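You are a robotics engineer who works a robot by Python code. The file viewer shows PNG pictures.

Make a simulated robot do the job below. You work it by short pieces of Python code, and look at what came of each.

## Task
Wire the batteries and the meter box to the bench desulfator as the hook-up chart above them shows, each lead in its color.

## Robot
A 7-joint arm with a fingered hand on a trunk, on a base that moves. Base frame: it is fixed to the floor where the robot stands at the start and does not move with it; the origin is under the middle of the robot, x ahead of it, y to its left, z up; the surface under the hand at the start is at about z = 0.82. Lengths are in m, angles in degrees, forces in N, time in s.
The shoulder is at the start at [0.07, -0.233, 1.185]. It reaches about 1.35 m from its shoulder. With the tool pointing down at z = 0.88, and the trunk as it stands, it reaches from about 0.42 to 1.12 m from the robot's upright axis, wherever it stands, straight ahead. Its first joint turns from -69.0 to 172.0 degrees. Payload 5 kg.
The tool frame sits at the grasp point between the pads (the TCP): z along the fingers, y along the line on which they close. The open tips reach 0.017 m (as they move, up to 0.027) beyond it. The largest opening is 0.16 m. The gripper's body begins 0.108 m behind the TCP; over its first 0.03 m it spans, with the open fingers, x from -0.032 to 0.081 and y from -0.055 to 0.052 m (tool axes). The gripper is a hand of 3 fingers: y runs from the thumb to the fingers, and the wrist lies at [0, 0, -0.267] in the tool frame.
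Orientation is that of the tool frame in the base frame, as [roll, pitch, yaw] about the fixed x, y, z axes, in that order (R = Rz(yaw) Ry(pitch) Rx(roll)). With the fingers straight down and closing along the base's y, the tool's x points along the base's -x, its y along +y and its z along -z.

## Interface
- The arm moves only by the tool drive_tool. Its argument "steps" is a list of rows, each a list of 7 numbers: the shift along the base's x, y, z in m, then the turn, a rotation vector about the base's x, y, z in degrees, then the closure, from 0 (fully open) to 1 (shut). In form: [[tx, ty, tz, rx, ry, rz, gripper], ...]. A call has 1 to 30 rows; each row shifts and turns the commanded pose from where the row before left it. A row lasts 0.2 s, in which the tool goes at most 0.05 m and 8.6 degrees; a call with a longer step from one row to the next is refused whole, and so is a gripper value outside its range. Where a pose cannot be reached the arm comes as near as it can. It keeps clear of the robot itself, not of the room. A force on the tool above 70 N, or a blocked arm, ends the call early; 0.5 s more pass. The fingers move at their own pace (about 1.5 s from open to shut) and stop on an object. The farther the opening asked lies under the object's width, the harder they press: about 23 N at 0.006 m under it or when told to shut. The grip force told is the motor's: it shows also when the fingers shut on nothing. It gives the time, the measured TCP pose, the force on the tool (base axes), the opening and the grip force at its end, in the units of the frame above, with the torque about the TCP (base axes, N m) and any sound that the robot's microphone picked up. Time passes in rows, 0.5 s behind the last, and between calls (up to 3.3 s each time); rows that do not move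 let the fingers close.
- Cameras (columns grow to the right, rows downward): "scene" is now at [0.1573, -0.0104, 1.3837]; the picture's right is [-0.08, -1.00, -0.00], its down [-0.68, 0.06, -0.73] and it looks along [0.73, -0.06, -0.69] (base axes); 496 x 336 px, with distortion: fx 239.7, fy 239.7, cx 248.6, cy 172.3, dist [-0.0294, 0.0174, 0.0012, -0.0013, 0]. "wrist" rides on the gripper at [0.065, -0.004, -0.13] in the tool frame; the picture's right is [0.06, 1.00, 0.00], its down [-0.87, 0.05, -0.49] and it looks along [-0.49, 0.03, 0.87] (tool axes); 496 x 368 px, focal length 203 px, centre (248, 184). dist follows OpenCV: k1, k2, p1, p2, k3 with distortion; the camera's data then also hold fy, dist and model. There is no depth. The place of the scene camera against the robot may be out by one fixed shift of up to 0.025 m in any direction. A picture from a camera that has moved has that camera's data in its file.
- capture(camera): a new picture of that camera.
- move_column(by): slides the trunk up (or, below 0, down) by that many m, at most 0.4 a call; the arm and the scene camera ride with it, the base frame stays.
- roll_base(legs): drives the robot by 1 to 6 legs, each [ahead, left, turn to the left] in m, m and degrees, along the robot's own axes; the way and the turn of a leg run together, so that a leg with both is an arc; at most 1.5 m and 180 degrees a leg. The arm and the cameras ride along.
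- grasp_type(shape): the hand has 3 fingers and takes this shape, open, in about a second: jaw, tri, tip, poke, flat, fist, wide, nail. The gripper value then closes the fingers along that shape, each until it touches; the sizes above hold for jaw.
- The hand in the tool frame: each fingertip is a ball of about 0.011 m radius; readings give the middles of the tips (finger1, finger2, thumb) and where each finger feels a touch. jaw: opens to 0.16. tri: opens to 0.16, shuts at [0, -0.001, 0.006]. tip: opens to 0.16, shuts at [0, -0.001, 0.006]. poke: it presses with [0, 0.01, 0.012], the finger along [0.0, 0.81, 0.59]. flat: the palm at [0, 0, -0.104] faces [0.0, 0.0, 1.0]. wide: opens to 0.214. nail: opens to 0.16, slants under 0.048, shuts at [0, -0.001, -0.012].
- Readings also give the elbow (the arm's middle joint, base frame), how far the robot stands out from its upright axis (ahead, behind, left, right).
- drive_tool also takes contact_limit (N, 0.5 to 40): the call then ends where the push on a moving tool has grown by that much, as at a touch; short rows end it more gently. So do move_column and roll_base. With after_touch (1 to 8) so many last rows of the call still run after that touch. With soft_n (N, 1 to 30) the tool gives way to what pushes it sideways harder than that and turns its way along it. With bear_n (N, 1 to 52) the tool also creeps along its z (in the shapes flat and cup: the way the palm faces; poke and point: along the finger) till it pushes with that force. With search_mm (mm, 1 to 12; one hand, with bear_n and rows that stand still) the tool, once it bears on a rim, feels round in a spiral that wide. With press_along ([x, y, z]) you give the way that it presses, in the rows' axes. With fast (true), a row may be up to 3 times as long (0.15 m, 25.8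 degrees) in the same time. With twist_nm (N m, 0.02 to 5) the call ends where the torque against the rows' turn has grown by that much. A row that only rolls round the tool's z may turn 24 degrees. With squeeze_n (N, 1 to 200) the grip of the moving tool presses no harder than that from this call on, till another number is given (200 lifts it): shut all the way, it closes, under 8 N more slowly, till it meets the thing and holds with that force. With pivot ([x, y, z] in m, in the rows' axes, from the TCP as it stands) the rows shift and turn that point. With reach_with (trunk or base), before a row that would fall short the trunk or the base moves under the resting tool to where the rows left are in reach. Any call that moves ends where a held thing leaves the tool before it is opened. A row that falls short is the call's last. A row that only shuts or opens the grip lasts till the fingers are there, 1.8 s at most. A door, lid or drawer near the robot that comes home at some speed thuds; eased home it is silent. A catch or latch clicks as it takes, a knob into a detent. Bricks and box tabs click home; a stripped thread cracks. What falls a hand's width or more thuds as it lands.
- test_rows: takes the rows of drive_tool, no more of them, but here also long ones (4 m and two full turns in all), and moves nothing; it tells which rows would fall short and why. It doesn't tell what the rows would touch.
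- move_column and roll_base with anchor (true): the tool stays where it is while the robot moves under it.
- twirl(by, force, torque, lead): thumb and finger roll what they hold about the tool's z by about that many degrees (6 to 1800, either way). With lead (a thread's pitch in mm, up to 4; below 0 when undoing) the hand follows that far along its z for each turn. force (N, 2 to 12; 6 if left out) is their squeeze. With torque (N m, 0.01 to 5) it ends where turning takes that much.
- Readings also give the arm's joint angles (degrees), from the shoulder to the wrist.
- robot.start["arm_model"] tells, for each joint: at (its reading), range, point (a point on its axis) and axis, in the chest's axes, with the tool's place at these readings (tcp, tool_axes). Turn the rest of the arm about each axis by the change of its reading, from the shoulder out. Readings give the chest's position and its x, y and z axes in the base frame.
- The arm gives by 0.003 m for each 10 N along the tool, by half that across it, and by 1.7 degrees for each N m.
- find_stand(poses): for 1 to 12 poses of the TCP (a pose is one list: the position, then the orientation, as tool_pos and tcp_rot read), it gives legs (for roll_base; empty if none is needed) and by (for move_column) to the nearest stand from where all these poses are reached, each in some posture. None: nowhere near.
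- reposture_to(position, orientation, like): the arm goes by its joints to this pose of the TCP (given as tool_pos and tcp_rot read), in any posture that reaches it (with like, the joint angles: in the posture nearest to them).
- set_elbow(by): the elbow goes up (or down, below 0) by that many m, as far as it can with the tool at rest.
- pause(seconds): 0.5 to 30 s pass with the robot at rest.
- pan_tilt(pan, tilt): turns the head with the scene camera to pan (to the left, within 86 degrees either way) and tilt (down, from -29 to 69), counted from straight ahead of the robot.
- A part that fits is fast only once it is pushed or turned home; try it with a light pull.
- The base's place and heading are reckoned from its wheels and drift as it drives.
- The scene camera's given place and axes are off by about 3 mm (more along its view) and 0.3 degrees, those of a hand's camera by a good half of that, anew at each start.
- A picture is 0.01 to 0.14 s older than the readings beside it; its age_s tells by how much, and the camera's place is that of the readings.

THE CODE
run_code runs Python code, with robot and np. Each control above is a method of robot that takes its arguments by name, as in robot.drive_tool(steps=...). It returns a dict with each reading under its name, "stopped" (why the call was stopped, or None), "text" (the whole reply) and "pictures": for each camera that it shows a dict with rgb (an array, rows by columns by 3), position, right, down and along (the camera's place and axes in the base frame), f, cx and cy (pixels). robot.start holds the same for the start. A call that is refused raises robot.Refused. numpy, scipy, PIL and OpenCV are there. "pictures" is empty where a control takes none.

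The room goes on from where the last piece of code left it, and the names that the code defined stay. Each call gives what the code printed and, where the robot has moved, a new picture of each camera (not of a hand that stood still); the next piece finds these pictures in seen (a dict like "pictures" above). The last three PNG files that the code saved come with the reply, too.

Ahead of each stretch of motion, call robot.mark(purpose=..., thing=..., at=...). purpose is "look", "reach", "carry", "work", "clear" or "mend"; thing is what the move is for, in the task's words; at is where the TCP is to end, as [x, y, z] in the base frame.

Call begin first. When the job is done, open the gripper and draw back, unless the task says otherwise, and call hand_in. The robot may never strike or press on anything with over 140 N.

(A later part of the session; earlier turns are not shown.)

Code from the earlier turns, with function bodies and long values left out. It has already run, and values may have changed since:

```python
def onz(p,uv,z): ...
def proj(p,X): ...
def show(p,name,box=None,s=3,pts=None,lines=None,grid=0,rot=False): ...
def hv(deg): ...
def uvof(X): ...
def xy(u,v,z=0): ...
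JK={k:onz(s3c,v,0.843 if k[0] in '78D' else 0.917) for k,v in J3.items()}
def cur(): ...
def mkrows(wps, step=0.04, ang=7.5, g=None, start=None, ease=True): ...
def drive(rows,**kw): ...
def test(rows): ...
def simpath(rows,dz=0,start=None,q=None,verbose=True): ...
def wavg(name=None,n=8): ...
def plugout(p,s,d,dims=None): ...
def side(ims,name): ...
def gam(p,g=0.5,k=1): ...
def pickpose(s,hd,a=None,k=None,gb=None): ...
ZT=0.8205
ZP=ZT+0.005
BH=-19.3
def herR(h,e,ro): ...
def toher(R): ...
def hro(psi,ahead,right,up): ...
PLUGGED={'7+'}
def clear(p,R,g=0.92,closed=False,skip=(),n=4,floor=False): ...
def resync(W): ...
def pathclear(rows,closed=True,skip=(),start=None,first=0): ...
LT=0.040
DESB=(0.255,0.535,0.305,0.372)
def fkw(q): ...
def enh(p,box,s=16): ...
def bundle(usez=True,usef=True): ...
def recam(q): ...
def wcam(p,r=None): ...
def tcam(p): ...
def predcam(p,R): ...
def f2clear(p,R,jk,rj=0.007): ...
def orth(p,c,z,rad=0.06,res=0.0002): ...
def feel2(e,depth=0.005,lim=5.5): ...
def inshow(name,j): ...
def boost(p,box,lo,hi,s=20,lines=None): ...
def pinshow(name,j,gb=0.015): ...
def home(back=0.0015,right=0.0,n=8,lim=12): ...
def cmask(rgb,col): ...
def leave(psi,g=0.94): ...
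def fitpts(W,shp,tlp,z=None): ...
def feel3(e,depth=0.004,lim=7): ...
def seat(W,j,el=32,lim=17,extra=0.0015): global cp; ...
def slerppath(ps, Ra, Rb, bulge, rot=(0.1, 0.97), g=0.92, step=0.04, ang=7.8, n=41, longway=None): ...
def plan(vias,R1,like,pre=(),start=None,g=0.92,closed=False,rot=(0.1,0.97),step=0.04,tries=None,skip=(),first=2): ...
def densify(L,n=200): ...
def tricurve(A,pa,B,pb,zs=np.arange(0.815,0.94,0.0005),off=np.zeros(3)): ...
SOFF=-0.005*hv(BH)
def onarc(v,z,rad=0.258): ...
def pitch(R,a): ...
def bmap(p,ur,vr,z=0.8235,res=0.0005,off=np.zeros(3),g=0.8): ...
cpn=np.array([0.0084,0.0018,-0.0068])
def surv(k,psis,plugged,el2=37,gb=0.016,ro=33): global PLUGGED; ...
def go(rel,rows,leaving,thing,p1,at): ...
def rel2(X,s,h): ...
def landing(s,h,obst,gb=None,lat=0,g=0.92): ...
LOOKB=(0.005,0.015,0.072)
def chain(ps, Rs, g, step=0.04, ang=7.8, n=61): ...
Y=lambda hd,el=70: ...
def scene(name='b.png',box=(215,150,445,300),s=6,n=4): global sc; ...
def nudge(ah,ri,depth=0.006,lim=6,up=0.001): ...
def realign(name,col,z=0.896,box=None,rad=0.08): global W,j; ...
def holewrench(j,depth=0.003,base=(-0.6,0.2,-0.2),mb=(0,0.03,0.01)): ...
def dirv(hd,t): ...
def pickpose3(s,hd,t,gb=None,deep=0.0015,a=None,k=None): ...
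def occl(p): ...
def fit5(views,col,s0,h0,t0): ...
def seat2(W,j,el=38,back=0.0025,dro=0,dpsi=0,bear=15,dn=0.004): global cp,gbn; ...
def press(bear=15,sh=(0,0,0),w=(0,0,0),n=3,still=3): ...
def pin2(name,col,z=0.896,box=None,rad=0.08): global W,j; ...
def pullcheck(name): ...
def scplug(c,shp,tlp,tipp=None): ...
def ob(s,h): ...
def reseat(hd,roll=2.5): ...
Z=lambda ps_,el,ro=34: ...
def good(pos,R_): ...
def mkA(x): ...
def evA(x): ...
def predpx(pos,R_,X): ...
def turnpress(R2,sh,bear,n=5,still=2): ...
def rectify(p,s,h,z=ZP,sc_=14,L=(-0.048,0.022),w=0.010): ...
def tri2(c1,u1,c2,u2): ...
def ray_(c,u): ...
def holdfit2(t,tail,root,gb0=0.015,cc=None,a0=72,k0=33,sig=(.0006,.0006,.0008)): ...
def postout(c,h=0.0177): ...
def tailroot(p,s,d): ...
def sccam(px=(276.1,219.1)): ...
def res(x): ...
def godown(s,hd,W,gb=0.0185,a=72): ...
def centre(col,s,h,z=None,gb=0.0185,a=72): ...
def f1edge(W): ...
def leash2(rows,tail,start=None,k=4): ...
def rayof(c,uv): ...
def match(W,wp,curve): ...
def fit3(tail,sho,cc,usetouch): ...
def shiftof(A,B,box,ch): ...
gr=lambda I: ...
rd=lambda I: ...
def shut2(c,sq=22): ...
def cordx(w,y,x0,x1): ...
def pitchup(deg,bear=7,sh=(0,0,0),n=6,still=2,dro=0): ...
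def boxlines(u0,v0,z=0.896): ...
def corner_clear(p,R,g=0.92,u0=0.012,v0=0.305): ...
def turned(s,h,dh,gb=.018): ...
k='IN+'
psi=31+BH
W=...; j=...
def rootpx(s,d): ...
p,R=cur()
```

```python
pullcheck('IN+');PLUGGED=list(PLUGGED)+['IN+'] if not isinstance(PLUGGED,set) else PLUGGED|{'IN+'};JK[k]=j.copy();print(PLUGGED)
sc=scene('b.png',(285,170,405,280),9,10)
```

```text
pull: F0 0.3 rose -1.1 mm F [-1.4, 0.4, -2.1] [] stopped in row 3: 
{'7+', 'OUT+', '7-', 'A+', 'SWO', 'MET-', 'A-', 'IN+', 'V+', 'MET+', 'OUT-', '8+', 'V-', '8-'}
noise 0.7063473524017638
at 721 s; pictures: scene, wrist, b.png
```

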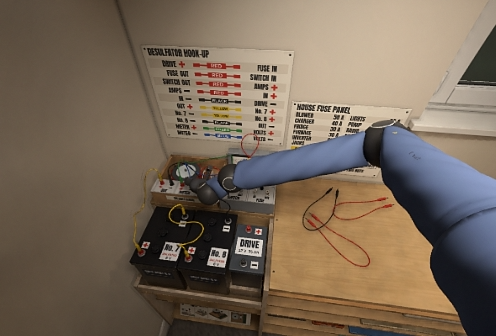

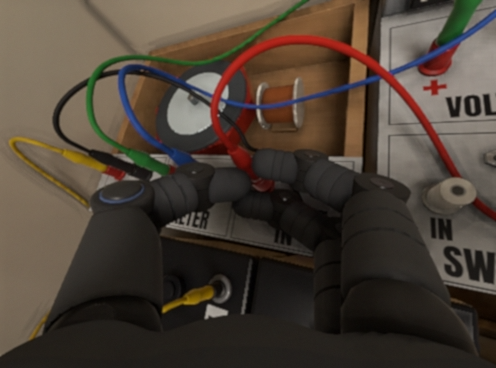

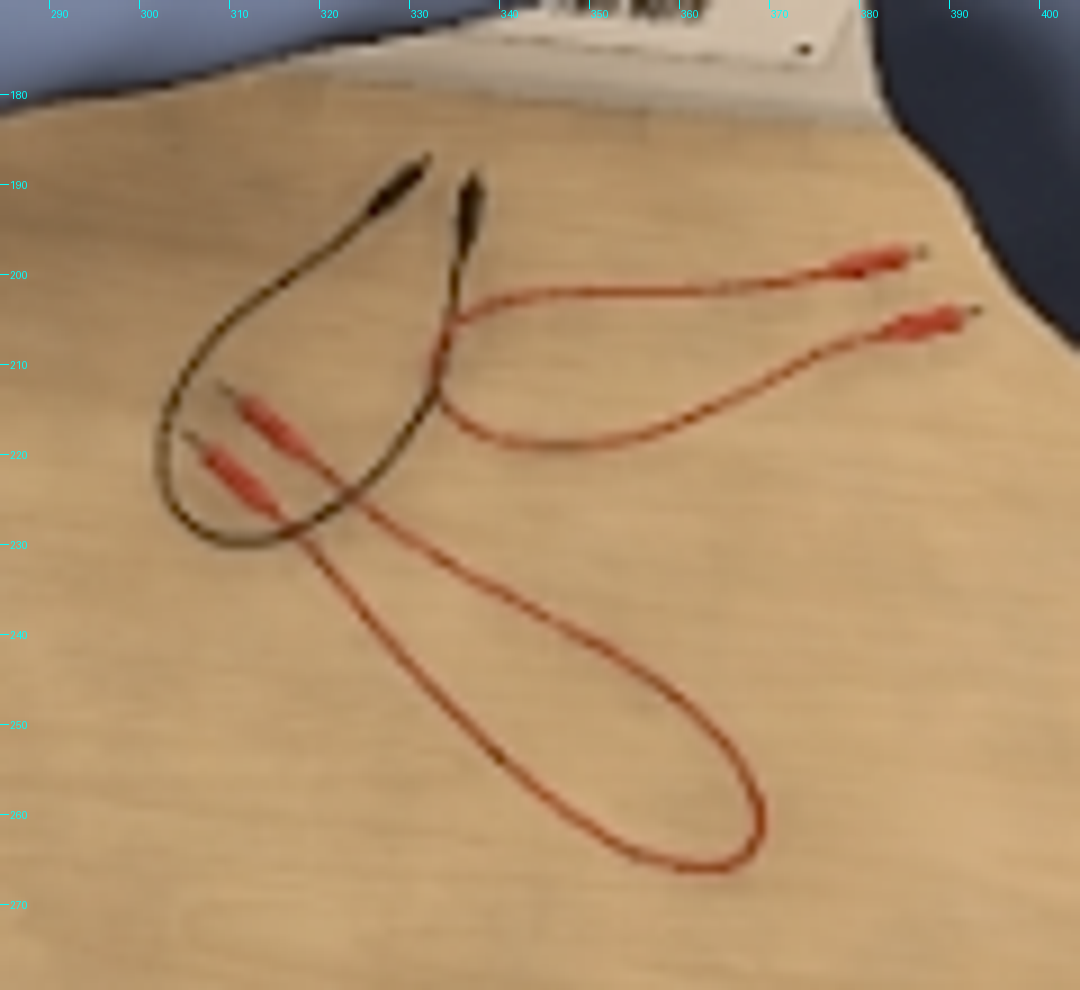

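```python
sc=scene(None,None,1,24) if False else sc
sc=scene('b.png',(318,180,350,222),24,30)
sL,hL=scplug(sc,(331.2,188.2),(325.3,193.3),(332.8,186.5))
sR,hR=scplug(sc,(337.2,189.8),(336.0,198.0),(337.6,187.3))
```

```text
noise 0.7456226445674841
[-0.25   0.487  0.826] hd -40 len 47
[-0.277  0.48   0.826] hd -13 len 53
at 721 s; pictures: b.png
```

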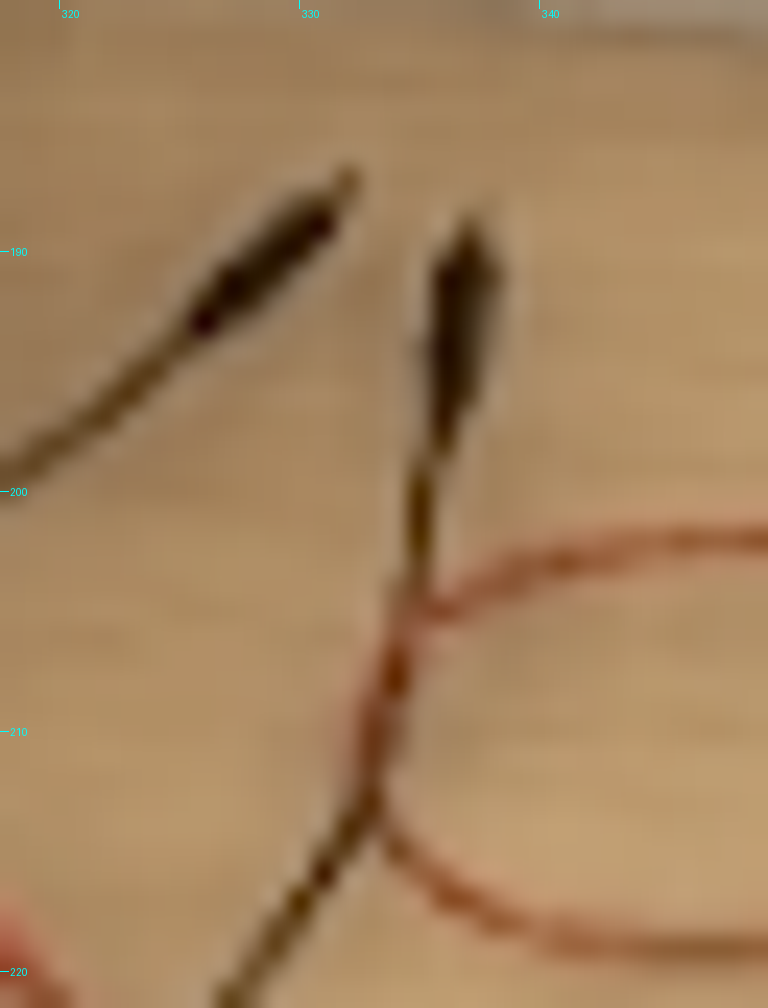

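```python
obR=[(sR+0.016*hv(hR),sR,0.002),(sR,sR-0.03*hv(hR),0.0053),(sR-0.03*hv(hR),sR-0.046*hv(hR),0.004)]
obL=[(sL+0.016*hv(hL),sL,0.002),(sL,sL-0.03*hv(hL),0.0053),(sL-0.03*hv(hL),sL-0.046*hv(hL),0.004)]
for g in(0.92,0.94):
  for lat in(0,0.003):
    print('L',g,lat,landing(sL,hL,obR,gb=.018,lat=lat,g=g),landing(sL,hL,obL,gb=.018,lat=lat,g=g)[1])
    print('R',g,-lat,landing(sR,hR,obL,gb=.018,lat=-lat,g=g))
for s_,h_ in((sL,hL),(sR,hR)):
    pp,Rp=pickpose(s_,h_,a=70,gb=.018);print(clear(pp,Rp))
```

```text
L 0.92 0 [(np.float64(16.1), 'f2n'), (np.float64(1.8), 'thd'), (np.float64(-3.8), 'thm')] (np.float64(2.4), 'thd')
R 0.92 0 [(np.float64(4.5), 'f1d'), (np.float64(-1.0), 'f1d'), (np.float64(11.4), 'f1d')]
L 0.92 0.003 [(np.float64(18.6), 'f2n'), (np.float64(3.7), 'thd'), (np.float64(-1.9), 'thm')] (np.float64(-0.4), 'thd')
R 0.92 -0.003 [(np.float64(5.1), 'f1d'), (np.float64(0.3), 'f1d'), (np.float64(13.3), 'f1d')]
L 0.94 0 [(np.float64(15.3), 'f2n'), (np.float64(2.1), 'thd'), (np.float64(-3.3), 'thm')] (np.float64(1.3), 'thd')
R 0.94 0 [(np.float64(5.0), 'f1d'), (np.float64(-0.6), 'f1d'), (np.float64(11.6), 'f1d')]
L 0.94 0.003 [(np.float64(17.8), 'f2n'), (np.float64(3.8), 'thd'), (np.float64(-1.2), 'thm')] (np.float64(-1.4), 'thd')
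R 0.94 -0.003 [(np.float64(5.7), 'f1d'), (np.float64(0.9), 'f1d'), (np.float64(13.5), 'f1d')]
[('Bwall', (0.0085, 'f2p')), ('boxes', (0.1448, 'cam')), ('meters', (0.1518, 'cam')), ('A-', (0.1732, 'cam'))]
[('Bwall', (0.0262, 'f2p')), ('boxes', (0.2088, 'cam')), ('meters', (0.2176, 'f1p')), ('FUO', (0.2369, 'cam'))]
at 721 s; pictures: none, as the robot has not moved
```

```python
p,R=cur();p1=p+hro(toher(R)[0],-0.016,0,0.024)
rel=[[0,0,0,0,0,0,0.955]]+mkrows([(p1,R,0.955)],step=0.012,ease=False)
print(pathclear(rel,False,('IN+',),(p,R),0)[1])
hM=(hL+hR)/2+5
ppM,RpM=pickpose((sL+sR)/2,hM,a=70,gb=.018)
at=ppM-0.10*hv(hM)+[0,0,0.11];print(uvof(at))
vias=[xy(0.27,0.27,1.04),xy(0.05,0.25,1.10),xy(-0.15,0.29,1.04),at]
rows=plan(vias,RpM,[40,30,-80,90,-30,-50,110],pre=rel,start=(p1,R))
```

```text
('boxes', (0.0002, 'f2m'))
[-0.2276  0.3817  0.9332]
bulge [ 0.  0. 40.] rows 36 q [  84.   63. -110.  106.  -64.  -29.  118.] err 0.000 margin 15 clear 102
bulge [ 0.  0. 20.] rows 34 q [  86.   62. -112.  106.  -63.  -29.  118.] err 0.000 margin 11 clear 104
bulge [40.  0.  0.] rows 37 q [ 75.  64. -97. 106. -69. -32. 116.] err 0.000 margin 12 clear 94
20 every row is in reach
fingertips at the last pose, as now bent (base frame): [[0.958, -0.027, 0.941], [0.951, -0.058, 0.95], [0.94, -0.046, 0.944]]
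at 721 s; pictures: scene, wrist
```

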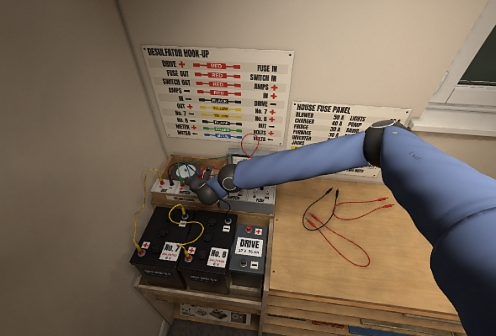

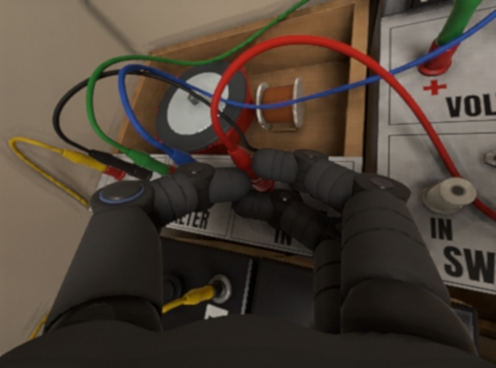

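```python
vias=[xy(0.29,0.295,0.985),xy(0.23,0.24,1.06),xy(0.05,0.24,1.10),xy(-0.15,0.29,1.04),at]
rows=plan(vias,RpM,[84,63,-110,106,-64,-29,118],pre=rel,start=(p1,R),rot=(0.14,0.97))
```

```text
bulge [ 0.  0. 40.] rows 36 q [  84.   63. -110.  106.  -64.  -29.  118.] err 0.000 margin 13 clear 94
bulge [ 0.  0. 20.] rows 35 q [  86.   62. -112.  106.  -63.  -29.  119.] err 0.000 margin 9 clear 93
bulge [40.  0.  0.] rows 37 q [ 76.  64. -98. 106. -68. -31. 116.] err 0.000 margin 11 clear 93
20 every row is in reach
fingertips at the last pose, as now bent (base frame): [[0.958, -0.027, 0.941], [0.951, -0.058, 0.95], [0.94, -0.046, 0.944]]
at 721 s; pictures: scene, wrist
```

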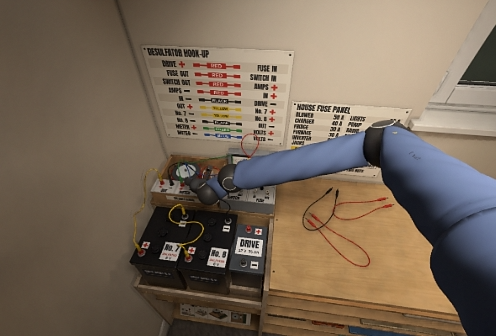

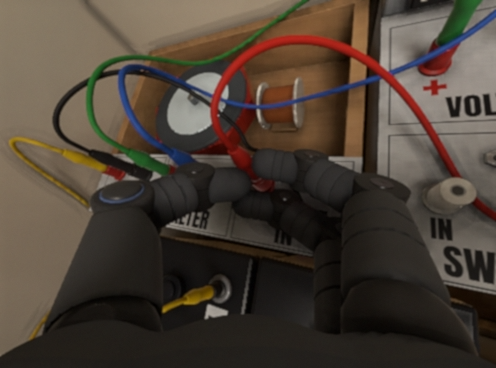

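```python
r=go(rel,rows,"red plug in IN+","black lead, first plug",p1,at)
W=wavg('b2a',10)
c=proj(W,onz(sc,(333.5,209),ZP)+SOFF);print(c)
side([show(gam(W,.7),None,(c[0]-70,c[1]-70,c[0]+70,c[1]+70),7,grid=20)],'a.png')
scene('b.png',(140,140,280,280),7,10)
```

```text
pos [1.0882, 0.486, 0.9459] rot [-146.2, -41.4, -35.0] F [-0.5, -0.2, 0.1] M [0.01, 0.02, 0.02] open 0.0066 gf 0.0 q [69.2, 29.4, -101.7, 103.8, -22.7, -62.1, -122.1] STOP: None
    fingertips: [[0.0154, 0.0142, -0.0119], [-0.0145, 0.0144, -0.0116], [0.0, -0.0164, -0.0139]]
    joints allow a turn about the tool's z of: [250.0, -100.0]
pos [0.8993, 0.0181, 1.0138] rot [171.0, 21.4, 140.6] F [0.5, -0.7, -1.4] M [0.01, 0.02, 0.03] open 0.0115 gf 0.0 q [65.4, 69.7, -78.7, 122.3, -73.7, -34.8, 84.3] STOP: None
    fingertips: [[0.0145, 0.0171, -0.0126], [-0.0156, 0.0162, -0.0124], [0.0007, -0.0182, -0.0128]]
    joints allow a turn about the tool's z of: [90.0, -250.0]
pos [0.9497, -0.0478, 0.934] rot [168.1, 16.1, 101.6] F [-0.3, -0.2, 0.0] M [-0.02, -0.01, 0.01] open 0.0115 gf 0.0 q [63.0, 63.6, -79.9, 105.8, -75.6, -35.2, 114.9] STOP: None
    fingertips: [[0.0145, 0.0171, -0.0126], [-0.0156, 0.0162, -0.0124], [0.0007, -0.0182, -0.0128]]
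    joints allow a turn about the tool's z of: [60.0, -290.0]
[206.0743 111.8513]
noise 0.7066466831320757
at 731 s; pictures: scene, wrist, a.png, b.png
```

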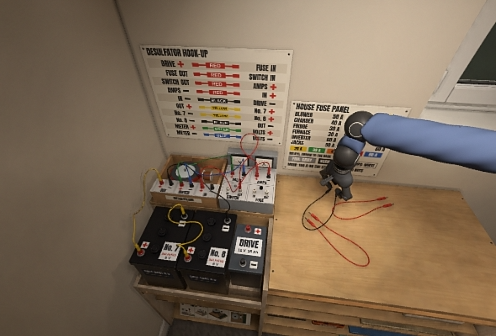

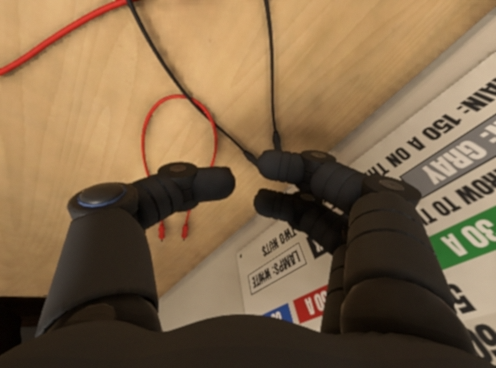

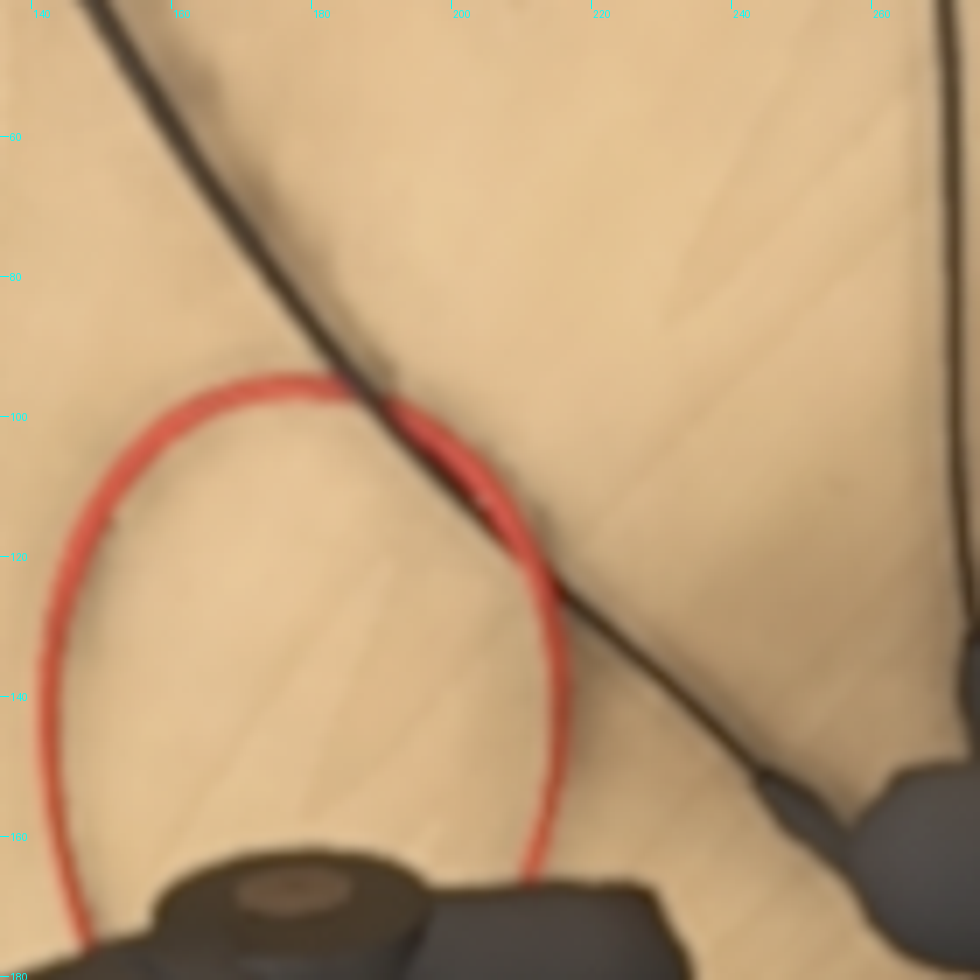

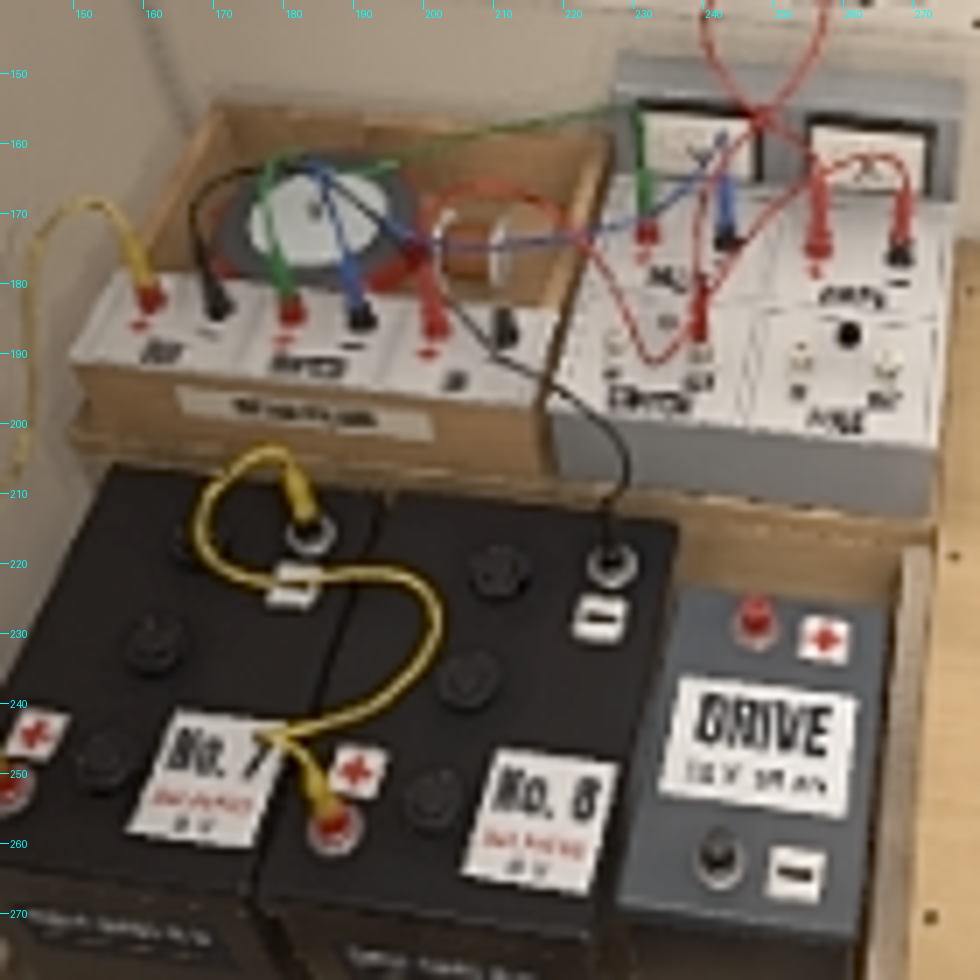

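```python
side([show(gam(W,.7),None,(230,100,370,240),5,grid=10),show(gam(W,.7),None,(340,0,480,140),5,grid=10)],'a.png')
for uv in[(170,292),(200,268),(240,236),(380,112),(430,62)]:print(uv,np.round(uvof(onz(W,uv,ZT)),3))
for v in (0.545,0.555):print([np.round(proj(W,xy(u,v,ZT)),1) for u in(-0.05,-0.1,-0.15,-0.2,-0.3,-0.4)])
print(proj(W,sL),proj(W,sL-LT*hv(hL)),proj(W,sR),proj(W,sR-LT*hv(hR)))
```

```text
(170, 292) [-0.797  0.556  0.82 ]
(200, 268) [-0.624  0.561  0.82 ]
(240, 236) [-0.456  0.567  0.82 ]
(380, 112) [-0.125  0.558  0.82 ]
(430, 62) [-0.06   0.548  0.82 ]
[array([438.1,  52.1]), array([394.8,  90.4]), array([359.2, 121.7]), array([329.6, 147.9]), array([283. , 189.1]), array([247.9, 220. ])]
[array([440.5,  58. ]), array([397.8,  94.9]), array([362.7, 125.3]), array([333.3, 150.7]), array([286.9, 190.8]), array([251.8, 221.1])]
[280.6833 157.8745] [277.8403 134.9251] [265.1536 168.5761] [248.5406 153.7184]
at 731 s; pictures: a.png
```

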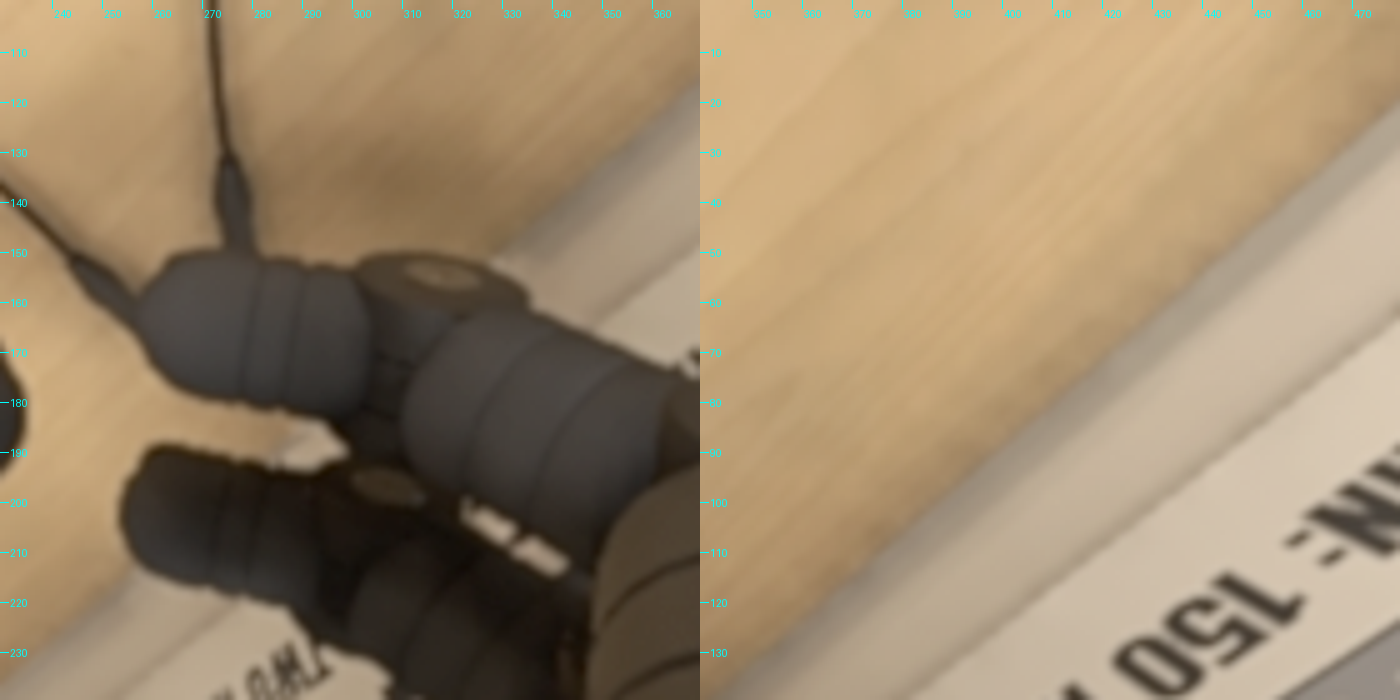

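```python
dL=onz(W,(275.2,131),ZP)-(sL-LT*hv(hL));dR=onz(W,(244,151.3),ZP)-(sR-LT*hv(hR));print(dL,dR)
sL=sL+(dL+dR)/2;sR=sR+(dL+dR)/2
pp,Rp=pickpose(sL,hL,a=70,gb=.018);print(clear(pp,Rp))
ph=pp+[0,0,0.04]-0.008*hv(hL)
rows=mkrows([(ph,Rp,0.92)],step=0.03,start=resync(W));test(rows)
robot.mark(purpose="reach", thing="black lead, first plug", at=list(map(float,pp)))
drive(rows)
W=wavg('b2b',10)
side([show(gam(W,.6),None,(195,110,305,220),10,grid=10)],'a.png')
print(proj(W,sL),proj(W,sL-LT*hv(hL)),proj(W,sR),proj(W,sR-LT*hv(hR)))
```

```text
[-0.0059  0.0046  0.    ] [-0.0074  0.0027  0.    ]
[('Bwall', (0.016, 'f2p')), ('boxes', (0.1436, 'cam')), ('meters', (0.1535, 'cam')), ('A-', (0.1732, 'cam'))]
5 every row is in reach
fingertips at the last pose, as now bent (base frame): [[1.041, -0.069, 0.873], [1.037, -0.098, 0.881], [1.004, -0.081, 0.871]]
pos [1.0238, -0.086, 0.8599] rot [167.7, 16.1, 83.6] F [-0.2, 0.0, 0.3] M [0.0, 0.03, 0.0] open 0.0115 gf 0.0 q [61.2, 54.8, -80.2, 86.1, -72.9, -35.6, 121.8] STOP: None
    fingertips: [[0.0145, 0.0171, -0.0126], [-0.0156, 0.0162, -0.0124], [0.0007, -0.0182, -0.0128]]
    joints allow a turn about the tool's z of: [50.0, -310.0]
[249.232  157.6209] [223.6305 125.5865] [233.5896 177.8431] [194.4591 165.1311]
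at 732 s; pictures: scene, wrist, a.png
```

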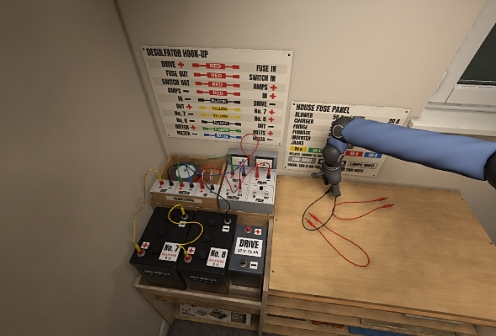

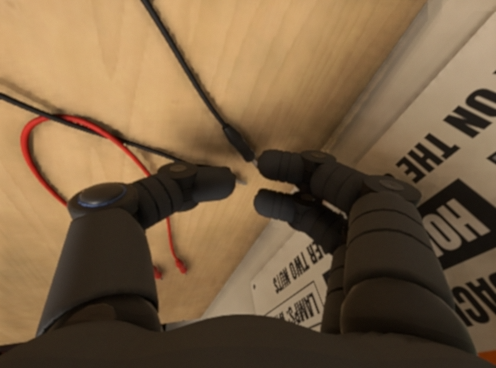

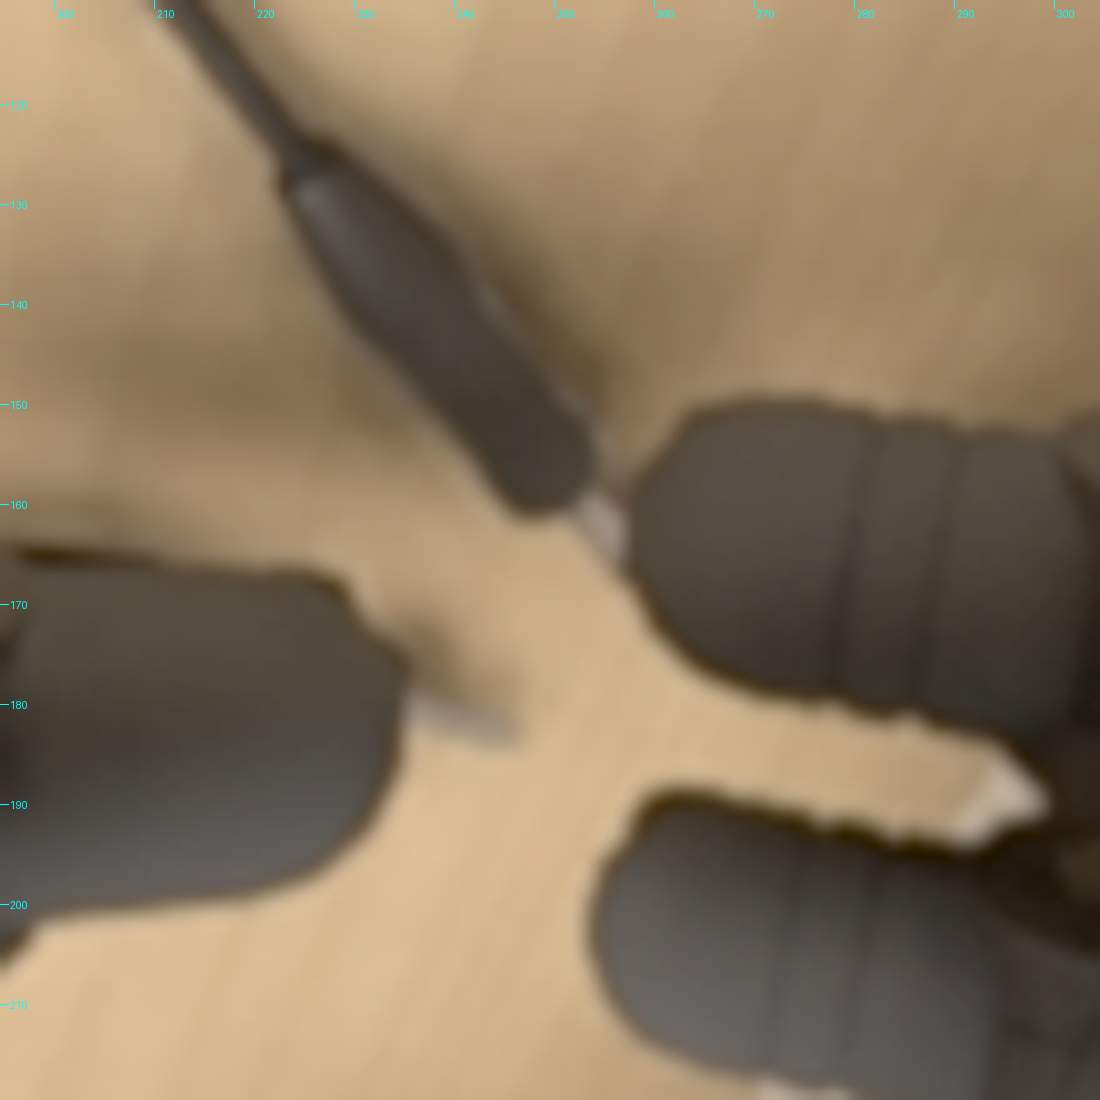

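```python
s,h=fitpts(W,(250.3,158),(225.3,125.8))
tipR=onz(W,(246.5,183),ZP);cR=onz(W,(185,162),ZP-0.002);d=tipR-cR;hR=np.degrees(np.arctan2(d[1],d[0]));sR=tipR-0.016*hv(hR);print(np.round(uvof(sR),3),hR-BH)
obR=[(sR+0.016*hv(hR),sR,0.002),(sR,sR-0.03*hv(hR),0.0053),(sR-0.03*hv(hR),sR-0.046*hv(hR),0.004),(sR-0.046*hv(hR)-[0,0,.001],sR-0.09*hv(hR)-[0,0,.003],0.002)]
for gb in(0.016,0.018,0.02,0.03,0.04,0.05):
  print(gb,landing(s,h,obR,gb=gb,lat=0),landing(s,h,obR,gb=gb,lat=0.002))
import matplotlib
```

```text
fitpts [-0.249  0.481  0.826] bench hd -40.2 length 40.1
[-0.277  0.473  0.826] -13.016652172831694
0.016 [(np.float64(16.4), 'f2n'), (np.float64(1.6), 'thd'), (np.float64(-3.3), 'thm'), (np.float64(-0.8), 'thm')] [(np.float64(18.1), 'f2n'), (np.float64(2.7), 'thd'), (np.float64(-1.9), 'thm'), (np.float64(0.7), 'thm')]
0.018 [(np.float64(17.3), 'f2n'), (np.float64(3.1), 'thd'), (np.float64(-2.3), 'thm'), (np.float64(0.0), 'thm')] [(np.float64(18.9), 'f2n'), (np.float64(4.2), 'thd'), (np.float64(-1.0), 'thm'), (np.float64(1.5), 'thm')]
0.02 [(np.float64(18.1), 'f2n'), (np.float64(4.4), 'thd'), (np.float64(-1.2), 'thm'), (np.float64(0.8), 'thm')] [(np.float64(19.8), 'f2n'), (np.float64(5.7), 'thd'), (np.float64(0.1), 'thm'), (np.float64(2.3), 'thm')]
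0.03 [(np.float64(22.5), 'f2n'), (np.float64(11.8), 'thd'), (np.float64(6.4), 'thm'), (np.float64(5.0), 'thm')] [(np.float64(24.1), 'f2n'), (np.float64(13.1), 'thd'), (np.float64(7.3), 'thm'), (np.float64(6.5), 'thm')]
0.04 [(np.float64(28.0), 'f2d'), (np.float64(19.5), 'thd'), (np.float64(14.6), 'thd'), (np.float64(9.3), 'thm')] [(np.float64(29.4), 'f2d'), (np.float64(20.7), 'thd'), (np.float64(15.7), 'thd'), (np.float64(10.9), 'thm')]
0.05 [(np.float64(34.8), 'f2d'), (np.float64(27.9), 'f2d'), (np.float64(22.1), 'thd'), (np.float64(13.7), 'thm')] [(np.float64(36.0), 'f2d'), (np.float64(28.8), 'thd'), (np.float64(23.4), 'thd'), (np.float64(15.3), 'thm')]
Traceback (most recent call last):
  File "code440", line 6, in <module>
    import matplotlib
ModuleNotFoundError: No module named 'matplotlib'
at 732 s; pictures: none, as the robot has not moved
```

```python
godown(s+0.0008*hv(h+90),h,W,gb=.0185,a=70)
W=wavg('b2c',10);pp,Rp=pickpose(s,h,a=70,gb=.018);c=pp-W['tp'];print('correction along %.1f left %.1f z %.1f'%(c@hv(h)*1e3,c@hv(h+90)*1e3,c[2]*1e3))
side([show(gam(W,.6),None,(205,120,295,210),12,grid=10,lines=list(plugout(W,s,hv(h))))],'a.png')
```

```text
pos [1.0271, -0.0933, 0.8237] rot [168.0, 15.9, 82.7] F [0.6, 0.8, 2.8] M [0.03, 0.07, -0.05] open 0.0124 gf 0.1 q [58.9, 53.6, -80.2, 82.3, -69.2, -35.7, 119.2] STOP: stopped in row 9: the force on the tool changed by as much as was asked; the commanded pose now lies on the row's line, as far along as the tool got
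    fingertips: [[0.0145, 0.0171, -0.0126], [-0.0156, 0.0162, -0.0124], [0.0007, -0.0182, -0.0128]]
    touch: [-, -, [0.0068, -0.0202, -0.0015]]
    joints allow a turn about the tool's z of: [60.0, -310.0]
    stopped in row 9: the force on the tool changed by as much as was asked; the commanded pose now lies on the row's line, as far along as the tool got
    f1 z 0.8350 
    f2 z 0.8429 
    th z 0.8319 ('touch rel', array([ 0.0007,  0.0027, -0.0127]), 'z 0.8192')
off target [-0.0015  0.0007  0.0005]
correction along 1.4 left 0.5 z -1.3
at 735 s; pictures: scene, wrist, a.png
```

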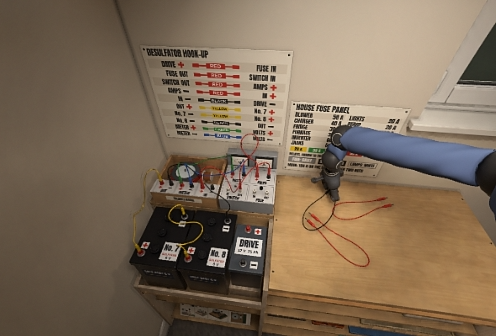

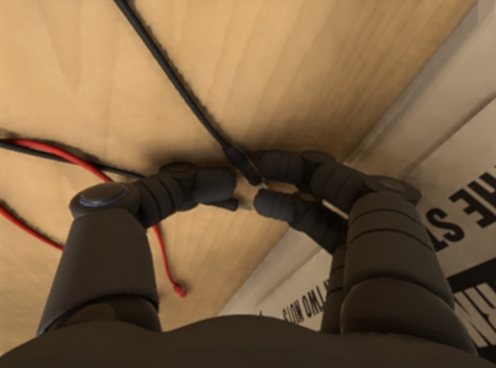

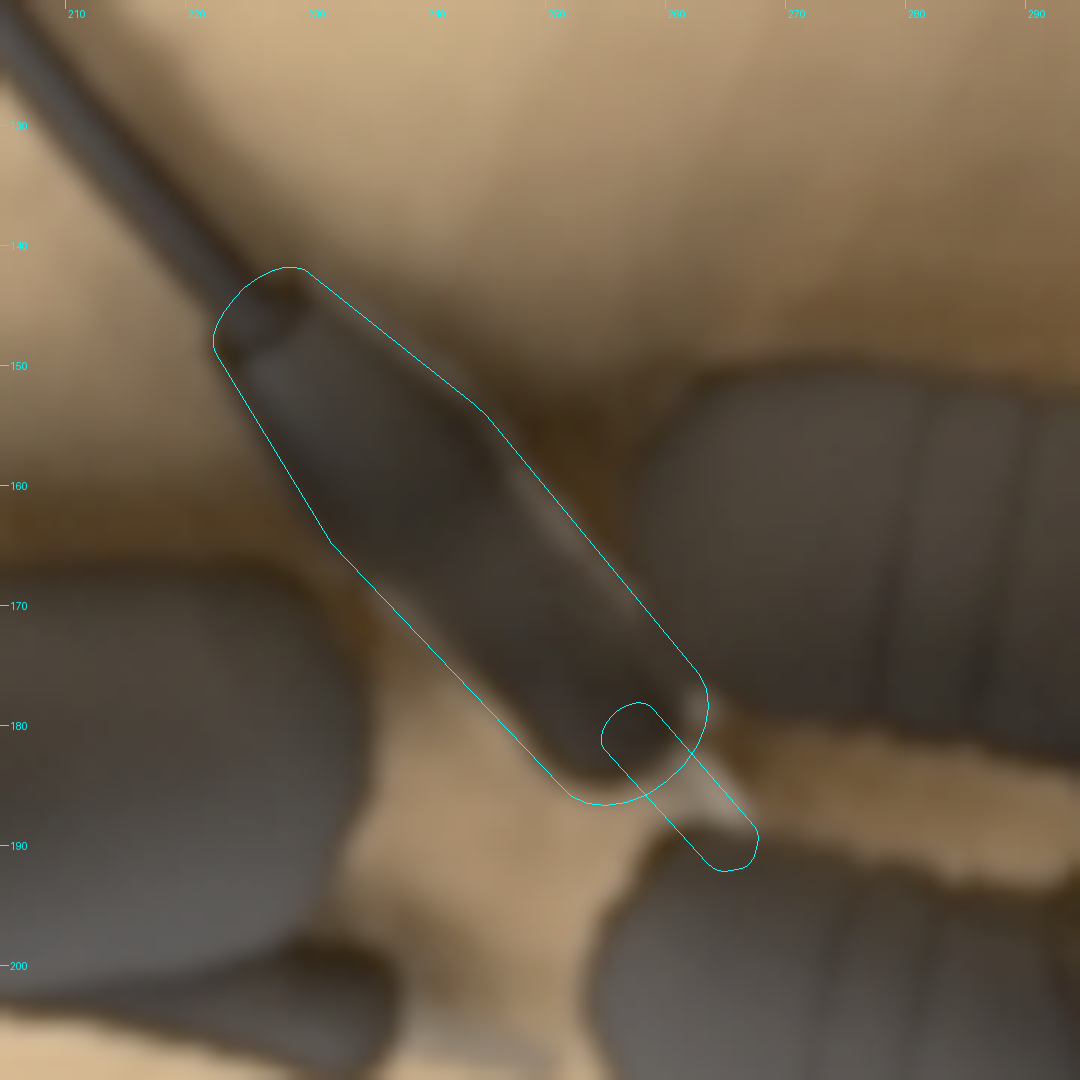

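```python
c=0.0008*hv(h)+0.0005*hv(h+90)
r=shut2(c)
W=wavg('b2d',10)
side([show(gam(W,.5),None,(215,125,290,205),12,grid=5)],'a.png')
```

```text
pos [1.028, -0.0927, 0.8216] rot [167.7, 15.9, 82.6] F [-0.1, 2.0, 4.3] M [0.06, -0.03, 0.02] open 0.0003 gf 21.9 q [58.8, 53.5, -80.2, 81.9, -68.7, -35.7, 118.7] STOP: None
    mean force: [-0.63, 1.3, 3.5]
    fingertips: [[0.0154, 0.0132, -0.0123], [-0.0148, 0.003, -0.0167], [-0.0002, -0.0092, -0.0154]]
    touch: [[0.0131, 0.0057, -0.0071], -, [0.0048, -0.0019, -0.0093]]
    joints allow a turn about the tool's z of: [60.0, -310.0]
    f1 z 0.8316 ('touch rel', array([-0.0067, -0.0032, -0.0058]), 'z 0.8259')
    f2 z 0.8420 
    th z 0.8342 ('touch rel', array([ 0.0088,  0.0025, -0.0056]), 'z 0.8286')
GAP 0.0224
at 736 s; pictures: scene, wrist, a.png
```

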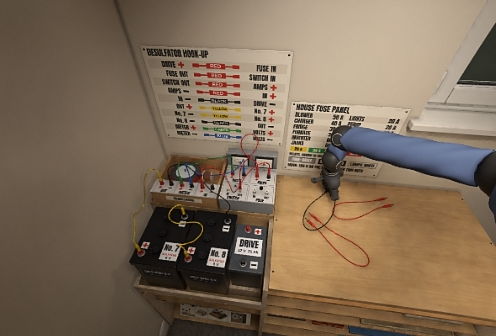

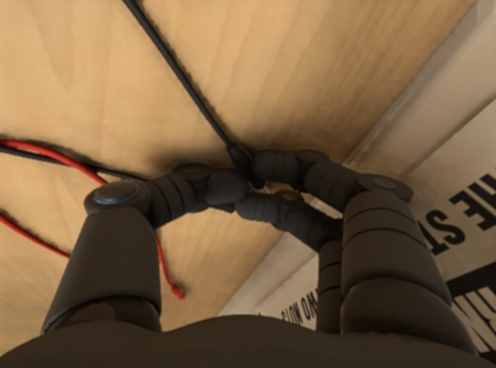

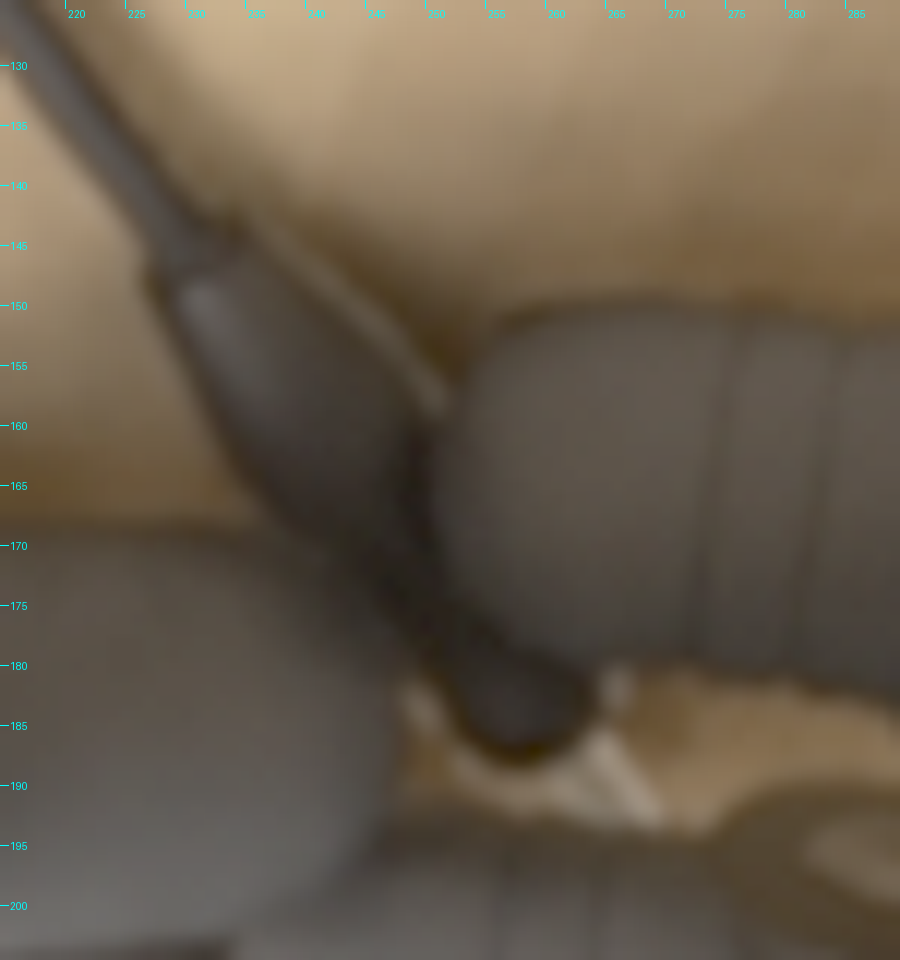

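```python
surv('D-',[0,10,20,30,40],PLUGGED,el2=32)
p,R=cur();lift=[[0,0,z,0,0,0,1.0] for z in(0.004,0.008,0.008)];p1=p+[0,0,0.02]
ps=[p1,xy(-0.215,0.43,0.93),xy(-0.17,0.36,1.08),xy(-0.15,0.29,1.24),xy(-0.14,0.2,1.335),xy(-0.13,0.1,1.335)]
Rs=[R,Y(-33,72),Y(0,76),Y(45,82),Y(90,88),Y(120,95)]
rows=chain(ps,Rs,1.0);print(len(rows));simpath(lift+rows);test(lift+rows);print(pathclear(lift+rows,True,(),(p,R),0)[1])
```

```text
D- 0 | entry cap:106(thm) D+:122(f1n) 8+plug:130(thp) | home cap:100(thm) D+:119(f1n) 8+plug:127(thp) | open cap:97(thm) D+:121(f1n)
D- 10 | entry cap:108(thm) D+:121(f1n) 8+plug:139(thp) | home cap:102(thm) D+:118(f1n) 8+plug:134(thp) | open cap:99(thm) D+:119(f1n)
D- 20 | entry cap:112(thm) D+:120(f1d) 8+plug:150(thp) | home cap:105(thm) D+:117(f1n) 8+plug:143(thp) | open cap:102(thm) D+:117(f1n)
D- 30 | entry cap:116(thm) D+:118(f1d) 8+plug:157(thm) | home cap:109(thm) D+:115(f1d) 8+plug:153(thp) | open cap:106(thm) D+:114(f1d)
D- 40 | entry D+:114(f1m) cap:121(thm) 8+plug:162(thm) | home D+:113(f1d) cap:114(thm) 8+plug:159(thm) | open D+:112(f1d) cap:112(thm)
24
   [ 61.  53. -84.  82. -68. -34. 119.] 0.0 16
   [ 63.  54. -87.  82. -67. -33. 121.] 0.0 17
   [ 66.  54. -90.  83. -67. -32. 122.] 0.0 17
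   [ 69.  55. -92.  86. -68. -30. 123.] 0.0 16
   [ 73.  56. -96.  91. -70. -29. 125.] 0.0 14
   [  78.   57. -100.   96.  -71.  -26.  126.] 0.0 13
   [  84.   59. -104.  100.  -71.  -24.  124.] 0.0 13
   [  89.   60. -108.  105.  -71.  -21.  121.] 0.0 13
   [  95.   61. -111.  109.  -71.  -18.  115.] 0.0 13
   [  99.   62. -113.  112.  -71.  -16.  109.] 0.0 13
   [ 104.   63. -115.  114.  -71.  -12.  103.] 0.0 13
   [ 108.   64. -116.  116.  -71.   -9.   96.] 0.0 13
   [ 112.   64. -117.  117.  -72.   -5.   89.] 0.0 12
   [ 116.   64. -119.  118.  -73.   -1.   83.] 0.0 11
   [ 120.   64. -120.  119.  -74.    3.   76.] 0.0 10
   [ 124.   64. -122.  120.  -75.    7.   69.] 0.0 9
   [ 128.   63. -123.  121.  -76.   11.   63.] 0.0 8
   [ 131.   62. -125.  122.  -77.   14.   56.] 0.0 7
   [ 134.   62. -126.  122.  -77.   18.   49.] 0.0 7
   [ 137.   61. -127.  123.  -78.   21.   43.] 0.0 6
   [ 140.   60. -128.  125.  -79.   23.   37.] 0.0 5
   [ 142.   59. -129.  126.  -79.   25.   31.] 0.0 5
   [ 143.   58. -130.  129.  -79.   25.   26.] 0.0 5
   [ 144.   57. -130.  132.  -79.   25.   22.] 0.0 5
   [ 146.   55. -129.  136.  -79.   26.   18.] 0.0 5
   [ 147.   54. -129.  139.  -78.   26.   16.] 0.0 5
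   [ 147.   53. -128.  141.  -78.   26.   14.] 0.0 3
27 every row is in reach
fingertips at the last pose, as now bent (base frame): [[0.699, 0.13, 1.348], [0.72, 0.153, 1.35], [0.725, 0.134, 1.35]]
('Bwall', (0.0233, 'f2p'))
at 736 s; pictures: scene, wrist
```

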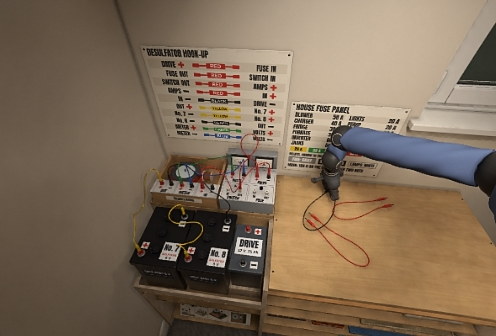

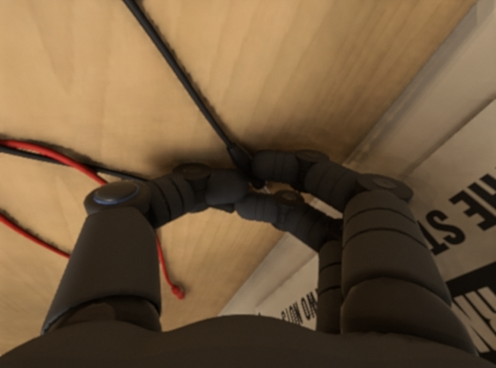

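```python
ps=[p1,xy(-0.215,0.43,0.93),xy(-0.165,0.37,1.08),xy(-0.135,0.32,1.24),xy(-0.11,0.27,1.335)]
Rs=[R,Y(-33,72),Y(5,77),Y(55,84),Y(105,92)]
rows=chain(ps,Rs,1.0);print(len(rows));q,w=simpath(lift+rows,verbose=False);print(np.round(q),w);test(lift+rows)
k='D-'
for psb in(15,28,40):
    psi=psb+BH;Rl=herR(psi,21,34);pl=JK[k]+[0,0,0.032]-Rl@cpn+hro(psi,*LOOKB)
    ps2=[ps[-1],xy(-0.10,0.15,1.31),xy(-0.07,0.09,1.22),xy(0.02,0.07,1.08),pl+[0,0,0.08],pl]
    Rs2=[Rs[-1],Z(-55,78),Z(-40,62),Z(-10,42),Z(psb-6,26),Rl]
    rows2=chain(ps2,Rs2,1.0);q2,w=simpath(rows2,start=(ps[-1],Rs[-1]),q=q,verbose=(psb==28));print(psb,len(rows2),np.round(q2),w)
    test(lift+rows+rows2)
```

```text
22
[ 139.   49. -132.  118.  -77.   25.   10.] (np.float64(7.158394498751714e-16), np.float64(7.230494750047868))
25 every row is in reach
fingertips at the last pose, as now bent (base frame): [[0.864, 0.097, 1.348], [0.891, 0.113, 1.35], [0.891, 0.094, 1.35]]
15 18 [  86.  -23. -147.  126.  -84.  -35.   73.] (np.float64(0.4652308376356544), np.float64(0.0))
22 would fall short: row 16, 17, 18, 19, 20, 21, 22 (row 16: joint 3, 4 at its end (1 is at the shoulder); short by 0.05 m and 10.0 degrees; another posture of the arm reaches the last pose; with reach_with the robot looks for a place from which the rows are in reach)
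fingertips at the last pose, as now bent (base frame): [[0.773, 0.34, 0.952], [0.765, 0.366, 0.936], [0.773, 0.367, 0.953]]
   [ 140.   49. -132.  121.  -77.   24.   10.] 0.0 7
   [ 142.   48. -132.  127.  -77.   23.    9.] 0.0 7
   [ 143.   46. -131.  132.  -76.   21.    9.] 0.0 8
   [ 142.   43. -131.  138.  -75.   19.   10.] 0.0 6
   [ 140.   37. -131.  143.  -74.   13.   14.] 0.0 1
   [ 137.   30. -132.  144.  -72.    6.   20.] 0.041 0
   [ 133.   20. -134.  144.  -72.   -1.   27.] 0.074 0
   [ 129.    9. -136.  144.  -72.   -8.   33.] 0.084 0
   [ 124.   -1. -138.  144.  -74.  -15.   39.] 0.079 0
   [ 119.  -11. -141.  144.  -77.  -21.   45.] 0.066 0
   [ 113.  -18. -145.  144.  -82.  -26.   50.] 0.051 0
   [ 109.  -23. -147.  144.  -84.  -31.   56.] 0.063 0
   [ 105.  -23. -147.  144.  -84.  -35.   60.] 0.137 0
   [ 103.  -23. -147.  144.  -84.  -38.   64.] 0.216 0
   [ 101.  -23. -147.  143.  -84.  -40.   69.] 0.294 0
   [  98.  -23. -147.  140.  -84.  -42.   74.] 0.382 0
   [  93.  -23. -147.  137.  -84.  -42.   81.] 0.487 0
   [  88.  -23. -147.  132.  -84.  -42.   82.] 0.545 0
   [  86.  -23. -147.  129.  -84.  -42.   83.] 0.571 0
28 19 [  86.  -23. -147.  129.  -84.  -42.   83.] (np.float64(0.5708554320116048), np.float64(0.0))
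22 would fall short: row 16, 17, 18, 19, 20, 21, 22 (row 16: joint 3, 4 at its end (1 is at the shoulder); short by 0.057 m and 11.0 degrees; another posture of the arm reaches the last pose; with reach_with the robot looks for a place from which the rows are in reach)
fingertips at the last pose, as now bent (base frame): [[0.779, 0.34, 0.952], [0.766, 0.363, 0.935], [0.773, 0.366, 0.953]]
40 20 [  85.  -23. -147.  130.  -84.  -46.   95.] (np.float64(0.686316662710158), np.float64(0.0))
23 would fall short: row 16, 17, 18, 19, 20, 21, 22, 23 (row 16: joint 3, 4 at its end (1 is at the shoulder); short by 0.07 m and 13.0 degrees; another posture of the arm reaches the last pose; with reach_with the robot looks for a place from which the rows are in reach)
fingertips at the last pose, as now bent (base frame): [[0.785, 0.342, 0.952], [0.767, 0.361, 0.935], [0.774, 0.366, 0.953]]
at 736 s; pictures: scene, wrist
```

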